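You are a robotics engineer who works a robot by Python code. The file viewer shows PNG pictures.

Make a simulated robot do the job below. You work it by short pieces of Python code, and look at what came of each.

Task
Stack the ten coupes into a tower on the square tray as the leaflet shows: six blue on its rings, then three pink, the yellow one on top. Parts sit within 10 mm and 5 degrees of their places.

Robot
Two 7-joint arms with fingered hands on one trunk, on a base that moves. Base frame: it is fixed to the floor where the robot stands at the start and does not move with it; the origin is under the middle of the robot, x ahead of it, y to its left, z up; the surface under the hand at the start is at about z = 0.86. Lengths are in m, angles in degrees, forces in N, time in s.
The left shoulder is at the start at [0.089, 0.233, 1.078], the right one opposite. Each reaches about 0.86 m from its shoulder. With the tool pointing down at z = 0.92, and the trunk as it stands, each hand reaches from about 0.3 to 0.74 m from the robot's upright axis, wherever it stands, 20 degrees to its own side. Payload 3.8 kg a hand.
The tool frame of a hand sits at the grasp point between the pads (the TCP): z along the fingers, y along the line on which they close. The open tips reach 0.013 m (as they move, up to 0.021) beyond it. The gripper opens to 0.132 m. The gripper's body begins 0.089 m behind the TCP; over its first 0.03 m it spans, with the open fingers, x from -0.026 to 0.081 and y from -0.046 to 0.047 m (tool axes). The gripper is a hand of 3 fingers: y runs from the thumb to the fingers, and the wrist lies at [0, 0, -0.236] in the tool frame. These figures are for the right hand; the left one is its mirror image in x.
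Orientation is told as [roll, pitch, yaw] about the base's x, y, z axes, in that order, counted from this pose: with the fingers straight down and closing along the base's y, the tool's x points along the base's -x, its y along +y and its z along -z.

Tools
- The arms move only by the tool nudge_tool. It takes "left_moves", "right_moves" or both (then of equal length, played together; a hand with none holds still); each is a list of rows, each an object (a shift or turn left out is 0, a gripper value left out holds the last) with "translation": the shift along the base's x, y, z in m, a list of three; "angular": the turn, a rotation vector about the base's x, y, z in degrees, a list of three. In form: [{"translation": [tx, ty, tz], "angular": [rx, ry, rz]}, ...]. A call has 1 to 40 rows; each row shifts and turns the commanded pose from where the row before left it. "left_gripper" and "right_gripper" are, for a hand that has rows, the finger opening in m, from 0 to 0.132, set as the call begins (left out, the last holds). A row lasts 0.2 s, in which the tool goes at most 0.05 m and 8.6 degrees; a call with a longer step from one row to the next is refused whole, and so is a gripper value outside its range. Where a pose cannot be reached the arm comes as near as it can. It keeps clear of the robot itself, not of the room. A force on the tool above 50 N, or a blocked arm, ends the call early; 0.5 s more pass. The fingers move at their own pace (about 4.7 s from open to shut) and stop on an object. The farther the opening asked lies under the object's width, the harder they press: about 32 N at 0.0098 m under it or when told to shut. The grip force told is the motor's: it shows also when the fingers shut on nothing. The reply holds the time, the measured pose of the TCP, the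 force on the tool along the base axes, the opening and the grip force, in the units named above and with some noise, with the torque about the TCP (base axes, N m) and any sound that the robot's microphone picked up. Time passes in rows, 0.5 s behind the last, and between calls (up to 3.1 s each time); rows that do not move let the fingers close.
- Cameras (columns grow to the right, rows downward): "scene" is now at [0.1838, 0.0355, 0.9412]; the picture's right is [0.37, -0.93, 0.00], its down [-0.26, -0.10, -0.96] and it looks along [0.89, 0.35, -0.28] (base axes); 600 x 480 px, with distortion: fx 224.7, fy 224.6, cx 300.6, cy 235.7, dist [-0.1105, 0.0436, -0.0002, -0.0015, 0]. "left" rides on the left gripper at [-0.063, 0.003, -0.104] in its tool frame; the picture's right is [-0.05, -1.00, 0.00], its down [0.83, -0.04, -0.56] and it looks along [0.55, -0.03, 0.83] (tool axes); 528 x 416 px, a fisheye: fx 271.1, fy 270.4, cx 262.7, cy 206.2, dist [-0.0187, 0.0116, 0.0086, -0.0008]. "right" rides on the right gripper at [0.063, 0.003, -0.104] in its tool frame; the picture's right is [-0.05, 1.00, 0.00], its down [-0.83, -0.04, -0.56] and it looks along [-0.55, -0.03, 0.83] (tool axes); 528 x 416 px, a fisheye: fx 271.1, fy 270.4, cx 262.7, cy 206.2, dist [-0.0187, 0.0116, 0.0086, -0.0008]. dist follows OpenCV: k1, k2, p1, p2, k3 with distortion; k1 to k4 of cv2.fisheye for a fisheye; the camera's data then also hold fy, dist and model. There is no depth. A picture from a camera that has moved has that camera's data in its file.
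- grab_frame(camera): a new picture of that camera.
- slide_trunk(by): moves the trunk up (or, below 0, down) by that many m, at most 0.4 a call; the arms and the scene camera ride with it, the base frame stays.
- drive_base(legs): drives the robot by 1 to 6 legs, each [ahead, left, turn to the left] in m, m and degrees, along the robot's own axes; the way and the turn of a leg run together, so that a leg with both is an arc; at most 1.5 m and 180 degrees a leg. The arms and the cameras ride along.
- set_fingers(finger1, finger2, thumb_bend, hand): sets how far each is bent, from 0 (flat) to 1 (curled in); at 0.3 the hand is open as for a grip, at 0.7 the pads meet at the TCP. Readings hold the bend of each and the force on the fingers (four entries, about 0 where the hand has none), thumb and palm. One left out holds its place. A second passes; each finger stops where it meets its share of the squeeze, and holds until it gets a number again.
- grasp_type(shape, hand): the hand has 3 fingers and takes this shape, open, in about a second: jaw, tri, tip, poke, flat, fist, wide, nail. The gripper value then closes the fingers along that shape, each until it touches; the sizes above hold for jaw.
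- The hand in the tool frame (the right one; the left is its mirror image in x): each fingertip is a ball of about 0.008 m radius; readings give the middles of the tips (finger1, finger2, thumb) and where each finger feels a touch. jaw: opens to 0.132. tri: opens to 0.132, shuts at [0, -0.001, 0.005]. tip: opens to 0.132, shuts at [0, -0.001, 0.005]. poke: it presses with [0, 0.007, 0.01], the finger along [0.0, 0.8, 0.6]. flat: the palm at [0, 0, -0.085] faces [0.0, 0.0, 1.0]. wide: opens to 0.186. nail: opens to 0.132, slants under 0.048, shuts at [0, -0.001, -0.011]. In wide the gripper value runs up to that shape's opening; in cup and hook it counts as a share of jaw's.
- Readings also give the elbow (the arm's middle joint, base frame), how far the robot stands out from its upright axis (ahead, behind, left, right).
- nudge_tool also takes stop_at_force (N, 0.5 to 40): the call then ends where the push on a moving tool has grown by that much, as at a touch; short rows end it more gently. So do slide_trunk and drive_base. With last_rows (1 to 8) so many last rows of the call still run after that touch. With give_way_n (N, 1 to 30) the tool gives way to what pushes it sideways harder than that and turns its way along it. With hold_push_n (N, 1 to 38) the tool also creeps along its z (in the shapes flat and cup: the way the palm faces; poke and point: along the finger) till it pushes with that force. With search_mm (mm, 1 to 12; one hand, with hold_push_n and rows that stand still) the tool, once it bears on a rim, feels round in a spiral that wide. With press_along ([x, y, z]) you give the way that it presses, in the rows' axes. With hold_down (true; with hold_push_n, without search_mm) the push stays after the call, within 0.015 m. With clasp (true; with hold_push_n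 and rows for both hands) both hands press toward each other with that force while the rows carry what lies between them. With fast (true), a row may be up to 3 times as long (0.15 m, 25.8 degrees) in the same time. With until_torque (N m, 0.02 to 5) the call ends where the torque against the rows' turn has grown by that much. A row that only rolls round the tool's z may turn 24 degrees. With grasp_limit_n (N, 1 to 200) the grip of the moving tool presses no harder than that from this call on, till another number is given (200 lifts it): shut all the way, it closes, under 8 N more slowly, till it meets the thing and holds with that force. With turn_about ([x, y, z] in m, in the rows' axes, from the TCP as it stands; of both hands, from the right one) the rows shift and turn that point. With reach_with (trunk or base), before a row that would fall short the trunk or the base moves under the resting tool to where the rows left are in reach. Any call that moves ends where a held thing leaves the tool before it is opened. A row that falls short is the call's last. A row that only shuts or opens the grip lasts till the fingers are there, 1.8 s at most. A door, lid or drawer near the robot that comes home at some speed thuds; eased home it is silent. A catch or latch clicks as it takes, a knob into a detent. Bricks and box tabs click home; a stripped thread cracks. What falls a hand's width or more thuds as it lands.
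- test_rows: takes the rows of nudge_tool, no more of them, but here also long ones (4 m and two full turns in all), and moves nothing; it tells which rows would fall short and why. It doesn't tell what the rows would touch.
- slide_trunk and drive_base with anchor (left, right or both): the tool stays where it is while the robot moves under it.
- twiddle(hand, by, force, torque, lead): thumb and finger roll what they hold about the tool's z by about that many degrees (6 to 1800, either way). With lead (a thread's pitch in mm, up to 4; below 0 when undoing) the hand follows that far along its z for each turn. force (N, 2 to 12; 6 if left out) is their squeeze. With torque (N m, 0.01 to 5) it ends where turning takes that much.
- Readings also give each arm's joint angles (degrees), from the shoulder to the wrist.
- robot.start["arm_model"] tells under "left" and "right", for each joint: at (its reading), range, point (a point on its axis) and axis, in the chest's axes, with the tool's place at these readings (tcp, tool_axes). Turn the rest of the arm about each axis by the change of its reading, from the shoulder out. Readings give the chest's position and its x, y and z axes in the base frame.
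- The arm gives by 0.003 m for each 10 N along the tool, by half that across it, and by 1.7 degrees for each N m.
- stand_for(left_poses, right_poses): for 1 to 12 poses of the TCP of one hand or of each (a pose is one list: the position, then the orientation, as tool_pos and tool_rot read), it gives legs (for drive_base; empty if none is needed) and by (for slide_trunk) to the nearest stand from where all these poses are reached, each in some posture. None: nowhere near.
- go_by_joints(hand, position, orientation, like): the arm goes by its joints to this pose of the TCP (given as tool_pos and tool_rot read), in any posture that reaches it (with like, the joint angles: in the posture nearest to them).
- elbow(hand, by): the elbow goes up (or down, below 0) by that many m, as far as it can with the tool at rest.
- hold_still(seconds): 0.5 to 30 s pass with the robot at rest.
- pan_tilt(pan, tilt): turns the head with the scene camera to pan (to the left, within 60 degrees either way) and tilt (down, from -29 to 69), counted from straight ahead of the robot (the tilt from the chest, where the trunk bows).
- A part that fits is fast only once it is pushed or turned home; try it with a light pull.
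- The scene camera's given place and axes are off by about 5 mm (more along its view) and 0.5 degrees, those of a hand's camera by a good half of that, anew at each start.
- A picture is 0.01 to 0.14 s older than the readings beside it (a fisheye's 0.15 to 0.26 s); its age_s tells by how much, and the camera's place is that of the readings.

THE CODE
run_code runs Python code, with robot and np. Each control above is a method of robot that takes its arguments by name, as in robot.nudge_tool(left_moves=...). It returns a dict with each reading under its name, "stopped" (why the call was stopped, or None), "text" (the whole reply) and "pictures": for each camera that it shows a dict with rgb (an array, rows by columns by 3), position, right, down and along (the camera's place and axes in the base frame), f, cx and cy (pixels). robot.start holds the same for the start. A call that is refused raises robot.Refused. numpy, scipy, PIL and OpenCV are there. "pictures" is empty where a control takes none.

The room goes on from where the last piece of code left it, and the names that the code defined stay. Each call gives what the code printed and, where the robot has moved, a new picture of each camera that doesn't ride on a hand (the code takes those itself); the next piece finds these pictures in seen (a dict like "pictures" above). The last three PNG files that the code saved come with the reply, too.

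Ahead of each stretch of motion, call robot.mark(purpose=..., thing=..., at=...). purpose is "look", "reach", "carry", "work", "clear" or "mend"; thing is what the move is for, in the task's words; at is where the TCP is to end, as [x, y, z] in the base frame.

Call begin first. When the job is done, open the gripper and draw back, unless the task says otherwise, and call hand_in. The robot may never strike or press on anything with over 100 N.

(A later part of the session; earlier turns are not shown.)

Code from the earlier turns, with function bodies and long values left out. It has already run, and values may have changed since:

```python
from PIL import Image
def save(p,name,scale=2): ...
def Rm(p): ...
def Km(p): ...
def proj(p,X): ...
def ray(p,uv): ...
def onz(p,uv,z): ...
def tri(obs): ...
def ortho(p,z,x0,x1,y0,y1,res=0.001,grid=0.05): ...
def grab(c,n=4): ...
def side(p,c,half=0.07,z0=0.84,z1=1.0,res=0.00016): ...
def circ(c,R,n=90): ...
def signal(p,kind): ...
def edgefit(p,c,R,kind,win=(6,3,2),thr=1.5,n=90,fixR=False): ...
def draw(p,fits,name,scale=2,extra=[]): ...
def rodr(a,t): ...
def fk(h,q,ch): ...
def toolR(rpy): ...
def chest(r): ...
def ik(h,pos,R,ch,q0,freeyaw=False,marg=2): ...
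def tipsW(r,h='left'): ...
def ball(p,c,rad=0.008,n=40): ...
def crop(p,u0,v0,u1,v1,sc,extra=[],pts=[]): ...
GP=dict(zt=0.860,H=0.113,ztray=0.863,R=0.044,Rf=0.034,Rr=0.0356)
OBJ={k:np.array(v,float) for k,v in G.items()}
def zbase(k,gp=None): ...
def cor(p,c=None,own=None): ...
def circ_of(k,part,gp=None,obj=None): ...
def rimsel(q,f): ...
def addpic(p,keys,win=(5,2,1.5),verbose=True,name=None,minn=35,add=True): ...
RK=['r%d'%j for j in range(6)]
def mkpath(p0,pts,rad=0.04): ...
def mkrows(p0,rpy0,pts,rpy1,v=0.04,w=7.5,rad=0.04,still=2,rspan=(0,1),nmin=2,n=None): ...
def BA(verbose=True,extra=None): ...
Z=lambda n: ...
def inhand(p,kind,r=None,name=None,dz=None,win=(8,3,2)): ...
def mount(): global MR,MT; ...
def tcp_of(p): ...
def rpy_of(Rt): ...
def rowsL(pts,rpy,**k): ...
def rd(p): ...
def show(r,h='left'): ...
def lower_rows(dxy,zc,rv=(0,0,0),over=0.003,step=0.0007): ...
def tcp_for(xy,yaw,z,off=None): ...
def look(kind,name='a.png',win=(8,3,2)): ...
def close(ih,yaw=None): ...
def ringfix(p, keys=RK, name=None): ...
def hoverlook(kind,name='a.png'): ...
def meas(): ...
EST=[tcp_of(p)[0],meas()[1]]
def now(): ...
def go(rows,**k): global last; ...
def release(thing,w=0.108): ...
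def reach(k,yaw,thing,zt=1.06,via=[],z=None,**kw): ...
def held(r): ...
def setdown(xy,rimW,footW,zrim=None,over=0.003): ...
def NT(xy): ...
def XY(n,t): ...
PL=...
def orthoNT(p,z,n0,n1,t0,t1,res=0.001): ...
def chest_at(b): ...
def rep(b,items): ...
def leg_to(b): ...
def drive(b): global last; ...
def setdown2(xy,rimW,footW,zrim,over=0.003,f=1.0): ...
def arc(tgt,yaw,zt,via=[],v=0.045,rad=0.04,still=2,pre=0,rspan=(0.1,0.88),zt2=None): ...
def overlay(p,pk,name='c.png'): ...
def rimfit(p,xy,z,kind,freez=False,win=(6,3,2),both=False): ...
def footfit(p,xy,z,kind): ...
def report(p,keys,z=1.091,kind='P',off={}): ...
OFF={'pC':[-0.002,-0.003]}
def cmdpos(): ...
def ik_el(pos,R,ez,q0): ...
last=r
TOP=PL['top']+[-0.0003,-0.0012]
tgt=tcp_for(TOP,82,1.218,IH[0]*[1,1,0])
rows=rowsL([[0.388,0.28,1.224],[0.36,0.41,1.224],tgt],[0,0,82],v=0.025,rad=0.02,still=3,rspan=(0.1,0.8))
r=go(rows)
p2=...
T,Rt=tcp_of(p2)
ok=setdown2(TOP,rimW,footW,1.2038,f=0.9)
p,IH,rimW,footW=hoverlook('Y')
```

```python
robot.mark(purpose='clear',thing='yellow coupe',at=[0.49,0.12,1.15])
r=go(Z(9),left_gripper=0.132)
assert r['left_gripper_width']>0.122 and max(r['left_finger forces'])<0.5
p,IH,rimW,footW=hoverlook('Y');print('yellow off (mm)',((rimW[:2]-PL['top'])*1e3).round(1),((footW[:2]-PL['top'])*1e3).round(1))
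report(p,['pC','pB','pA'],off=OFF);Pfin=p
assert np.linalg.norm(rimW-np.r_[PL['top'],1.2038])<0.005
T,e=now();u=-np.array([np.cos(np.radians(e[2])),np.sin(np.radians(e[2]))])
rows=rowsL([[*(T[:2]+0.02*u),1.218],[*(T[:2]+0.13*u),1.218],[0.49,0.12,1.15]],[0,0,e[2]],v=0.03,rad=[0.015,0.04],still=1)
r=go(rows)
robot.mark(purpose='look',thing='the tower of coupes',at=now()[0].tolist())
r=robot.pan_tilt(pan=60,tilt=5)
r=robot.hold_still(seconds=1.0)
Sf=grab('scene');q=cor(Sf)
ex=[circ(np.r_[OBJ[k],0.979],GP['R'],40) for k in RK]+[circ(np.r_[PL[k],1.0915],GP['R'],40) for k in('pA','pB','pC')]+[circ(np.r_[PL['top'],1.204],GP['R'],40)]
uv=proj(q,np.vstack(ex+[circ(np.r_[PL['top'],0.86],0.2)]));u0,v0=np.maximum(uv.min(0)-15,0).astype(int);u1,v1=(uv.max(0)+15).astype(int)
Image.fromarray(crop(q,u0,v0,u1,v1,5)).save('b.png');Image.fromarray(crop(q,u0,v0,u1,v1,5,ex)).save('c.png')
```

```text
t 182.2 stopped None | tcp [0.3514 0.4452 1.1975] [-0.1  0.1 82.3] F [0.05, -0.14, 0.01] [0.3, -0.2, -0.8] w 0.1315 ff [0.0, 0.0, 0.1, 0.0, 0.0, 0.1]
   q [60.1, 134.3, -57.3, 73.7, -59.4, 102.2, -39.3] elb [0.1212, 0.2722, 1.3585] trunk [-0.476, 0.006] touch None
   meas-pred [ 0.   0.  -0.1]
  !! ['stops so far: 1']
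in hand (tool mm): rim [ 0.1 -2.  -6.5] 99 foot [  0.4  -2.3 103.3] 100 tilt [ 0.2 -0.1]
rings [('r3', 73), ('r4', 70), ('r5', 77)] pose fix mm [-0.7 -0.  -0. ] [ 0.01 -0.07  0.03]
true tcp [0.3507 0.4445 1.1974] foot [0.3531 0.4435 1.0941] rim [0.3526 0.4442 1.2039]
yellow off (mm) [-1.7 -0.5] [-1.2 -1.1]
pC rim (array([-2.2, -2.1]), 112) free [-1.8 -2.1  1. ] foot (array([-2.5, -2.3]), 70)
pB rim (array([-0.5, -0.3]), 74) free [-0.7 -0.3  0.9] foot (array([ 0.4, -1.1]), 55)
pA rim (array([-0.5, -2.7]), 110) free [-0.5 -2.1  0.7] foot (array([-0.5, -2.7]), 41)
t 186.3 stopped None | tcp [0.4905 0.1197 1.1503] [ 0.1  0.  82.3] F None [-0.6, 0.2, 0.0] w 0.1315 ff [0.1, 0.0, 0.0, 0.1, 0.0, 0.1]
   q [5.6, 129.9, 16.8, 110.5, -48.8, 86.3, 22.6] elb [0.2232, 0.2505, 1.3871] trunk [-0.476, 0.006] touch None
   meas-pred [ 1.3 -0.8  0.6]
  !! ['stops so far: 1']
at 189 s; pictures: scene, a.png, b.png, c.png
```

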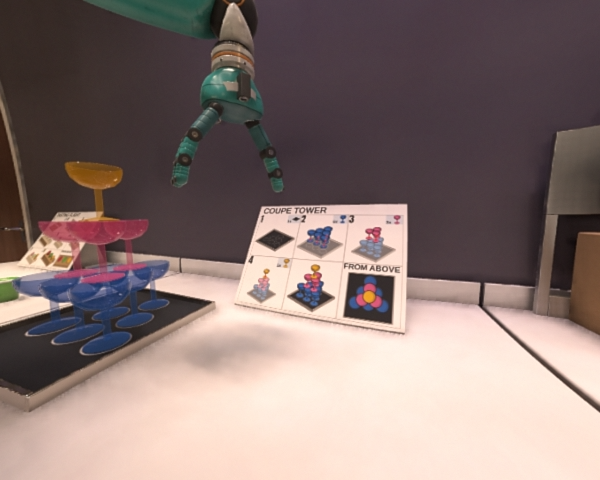

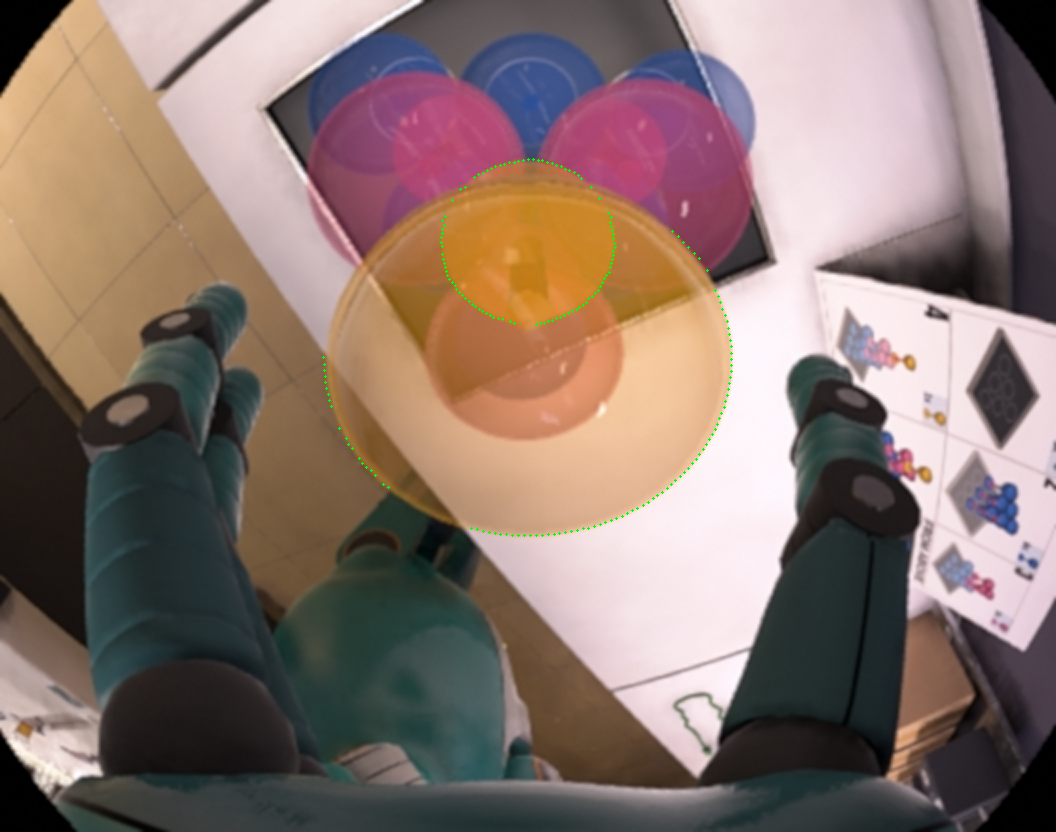

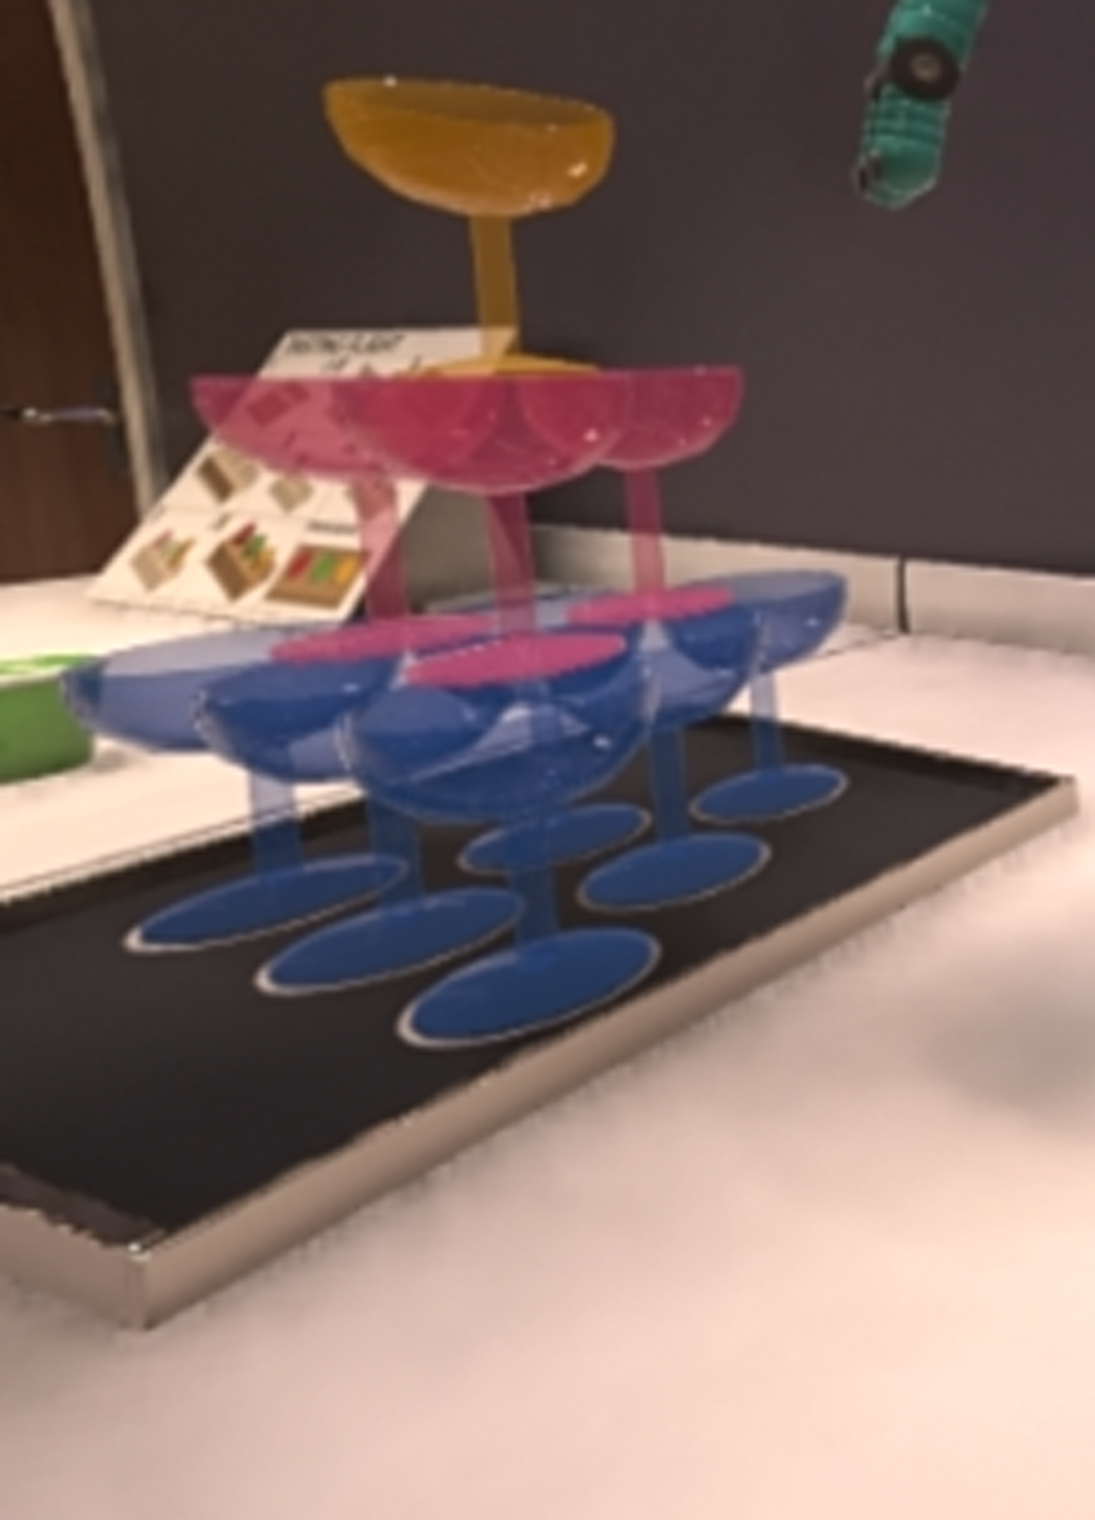

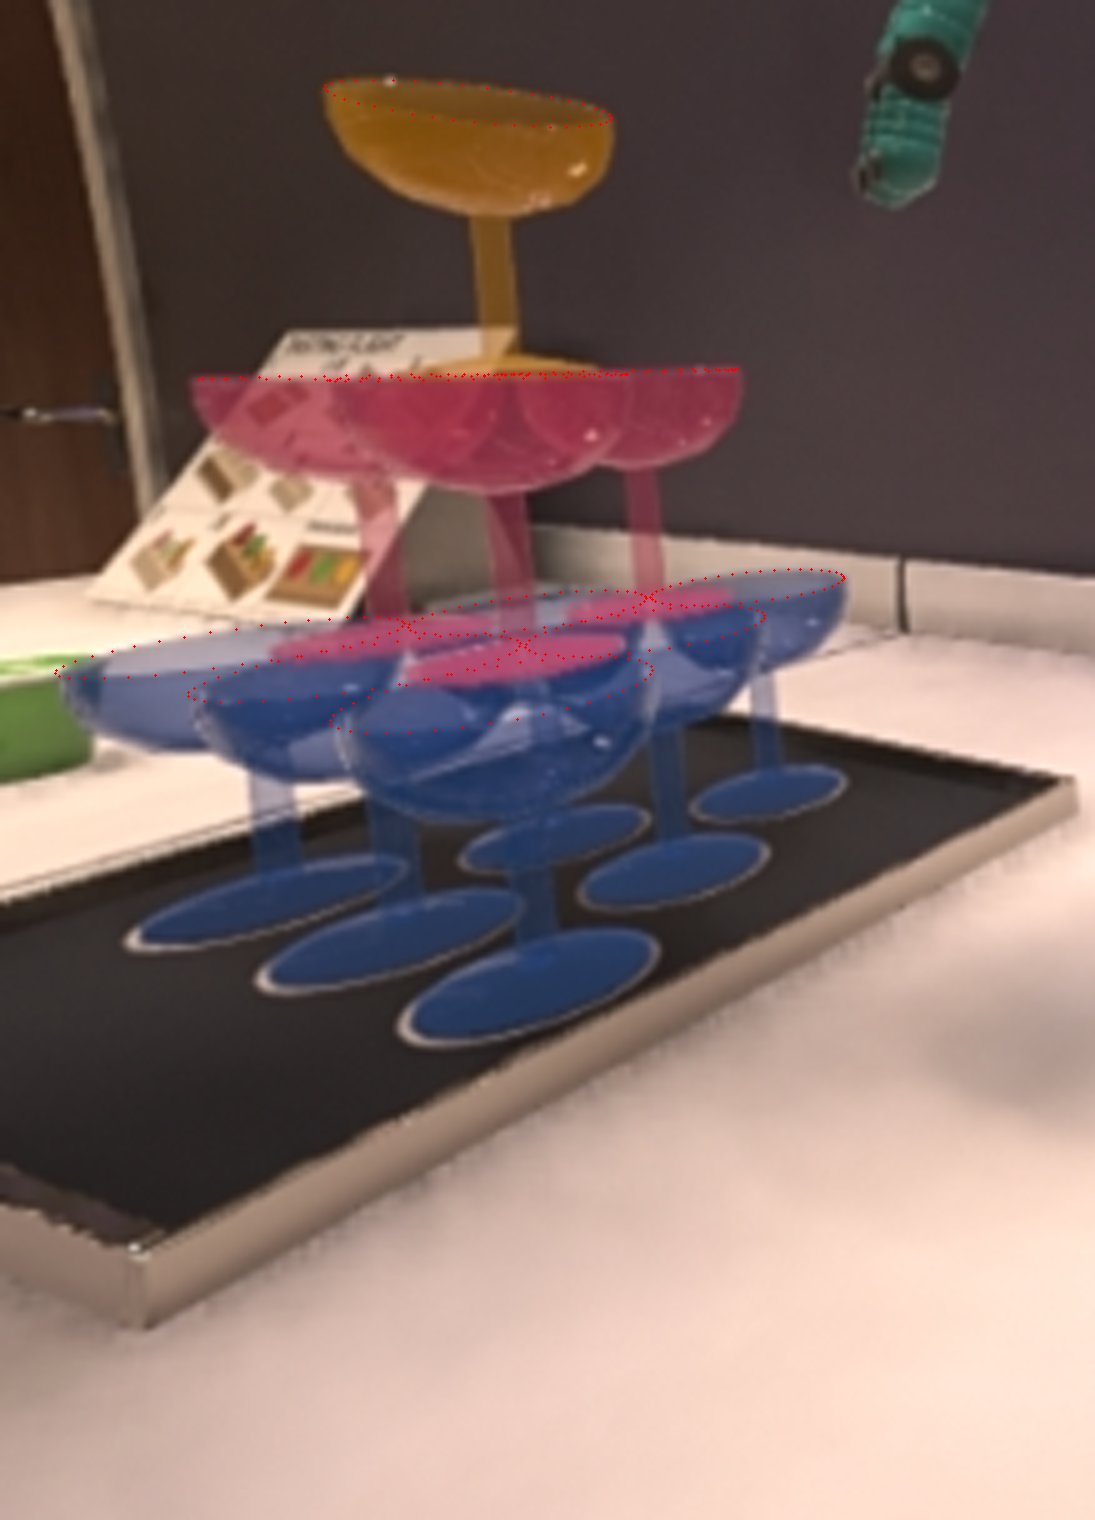

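Request:
hand_in()

```text
Handed in.
```

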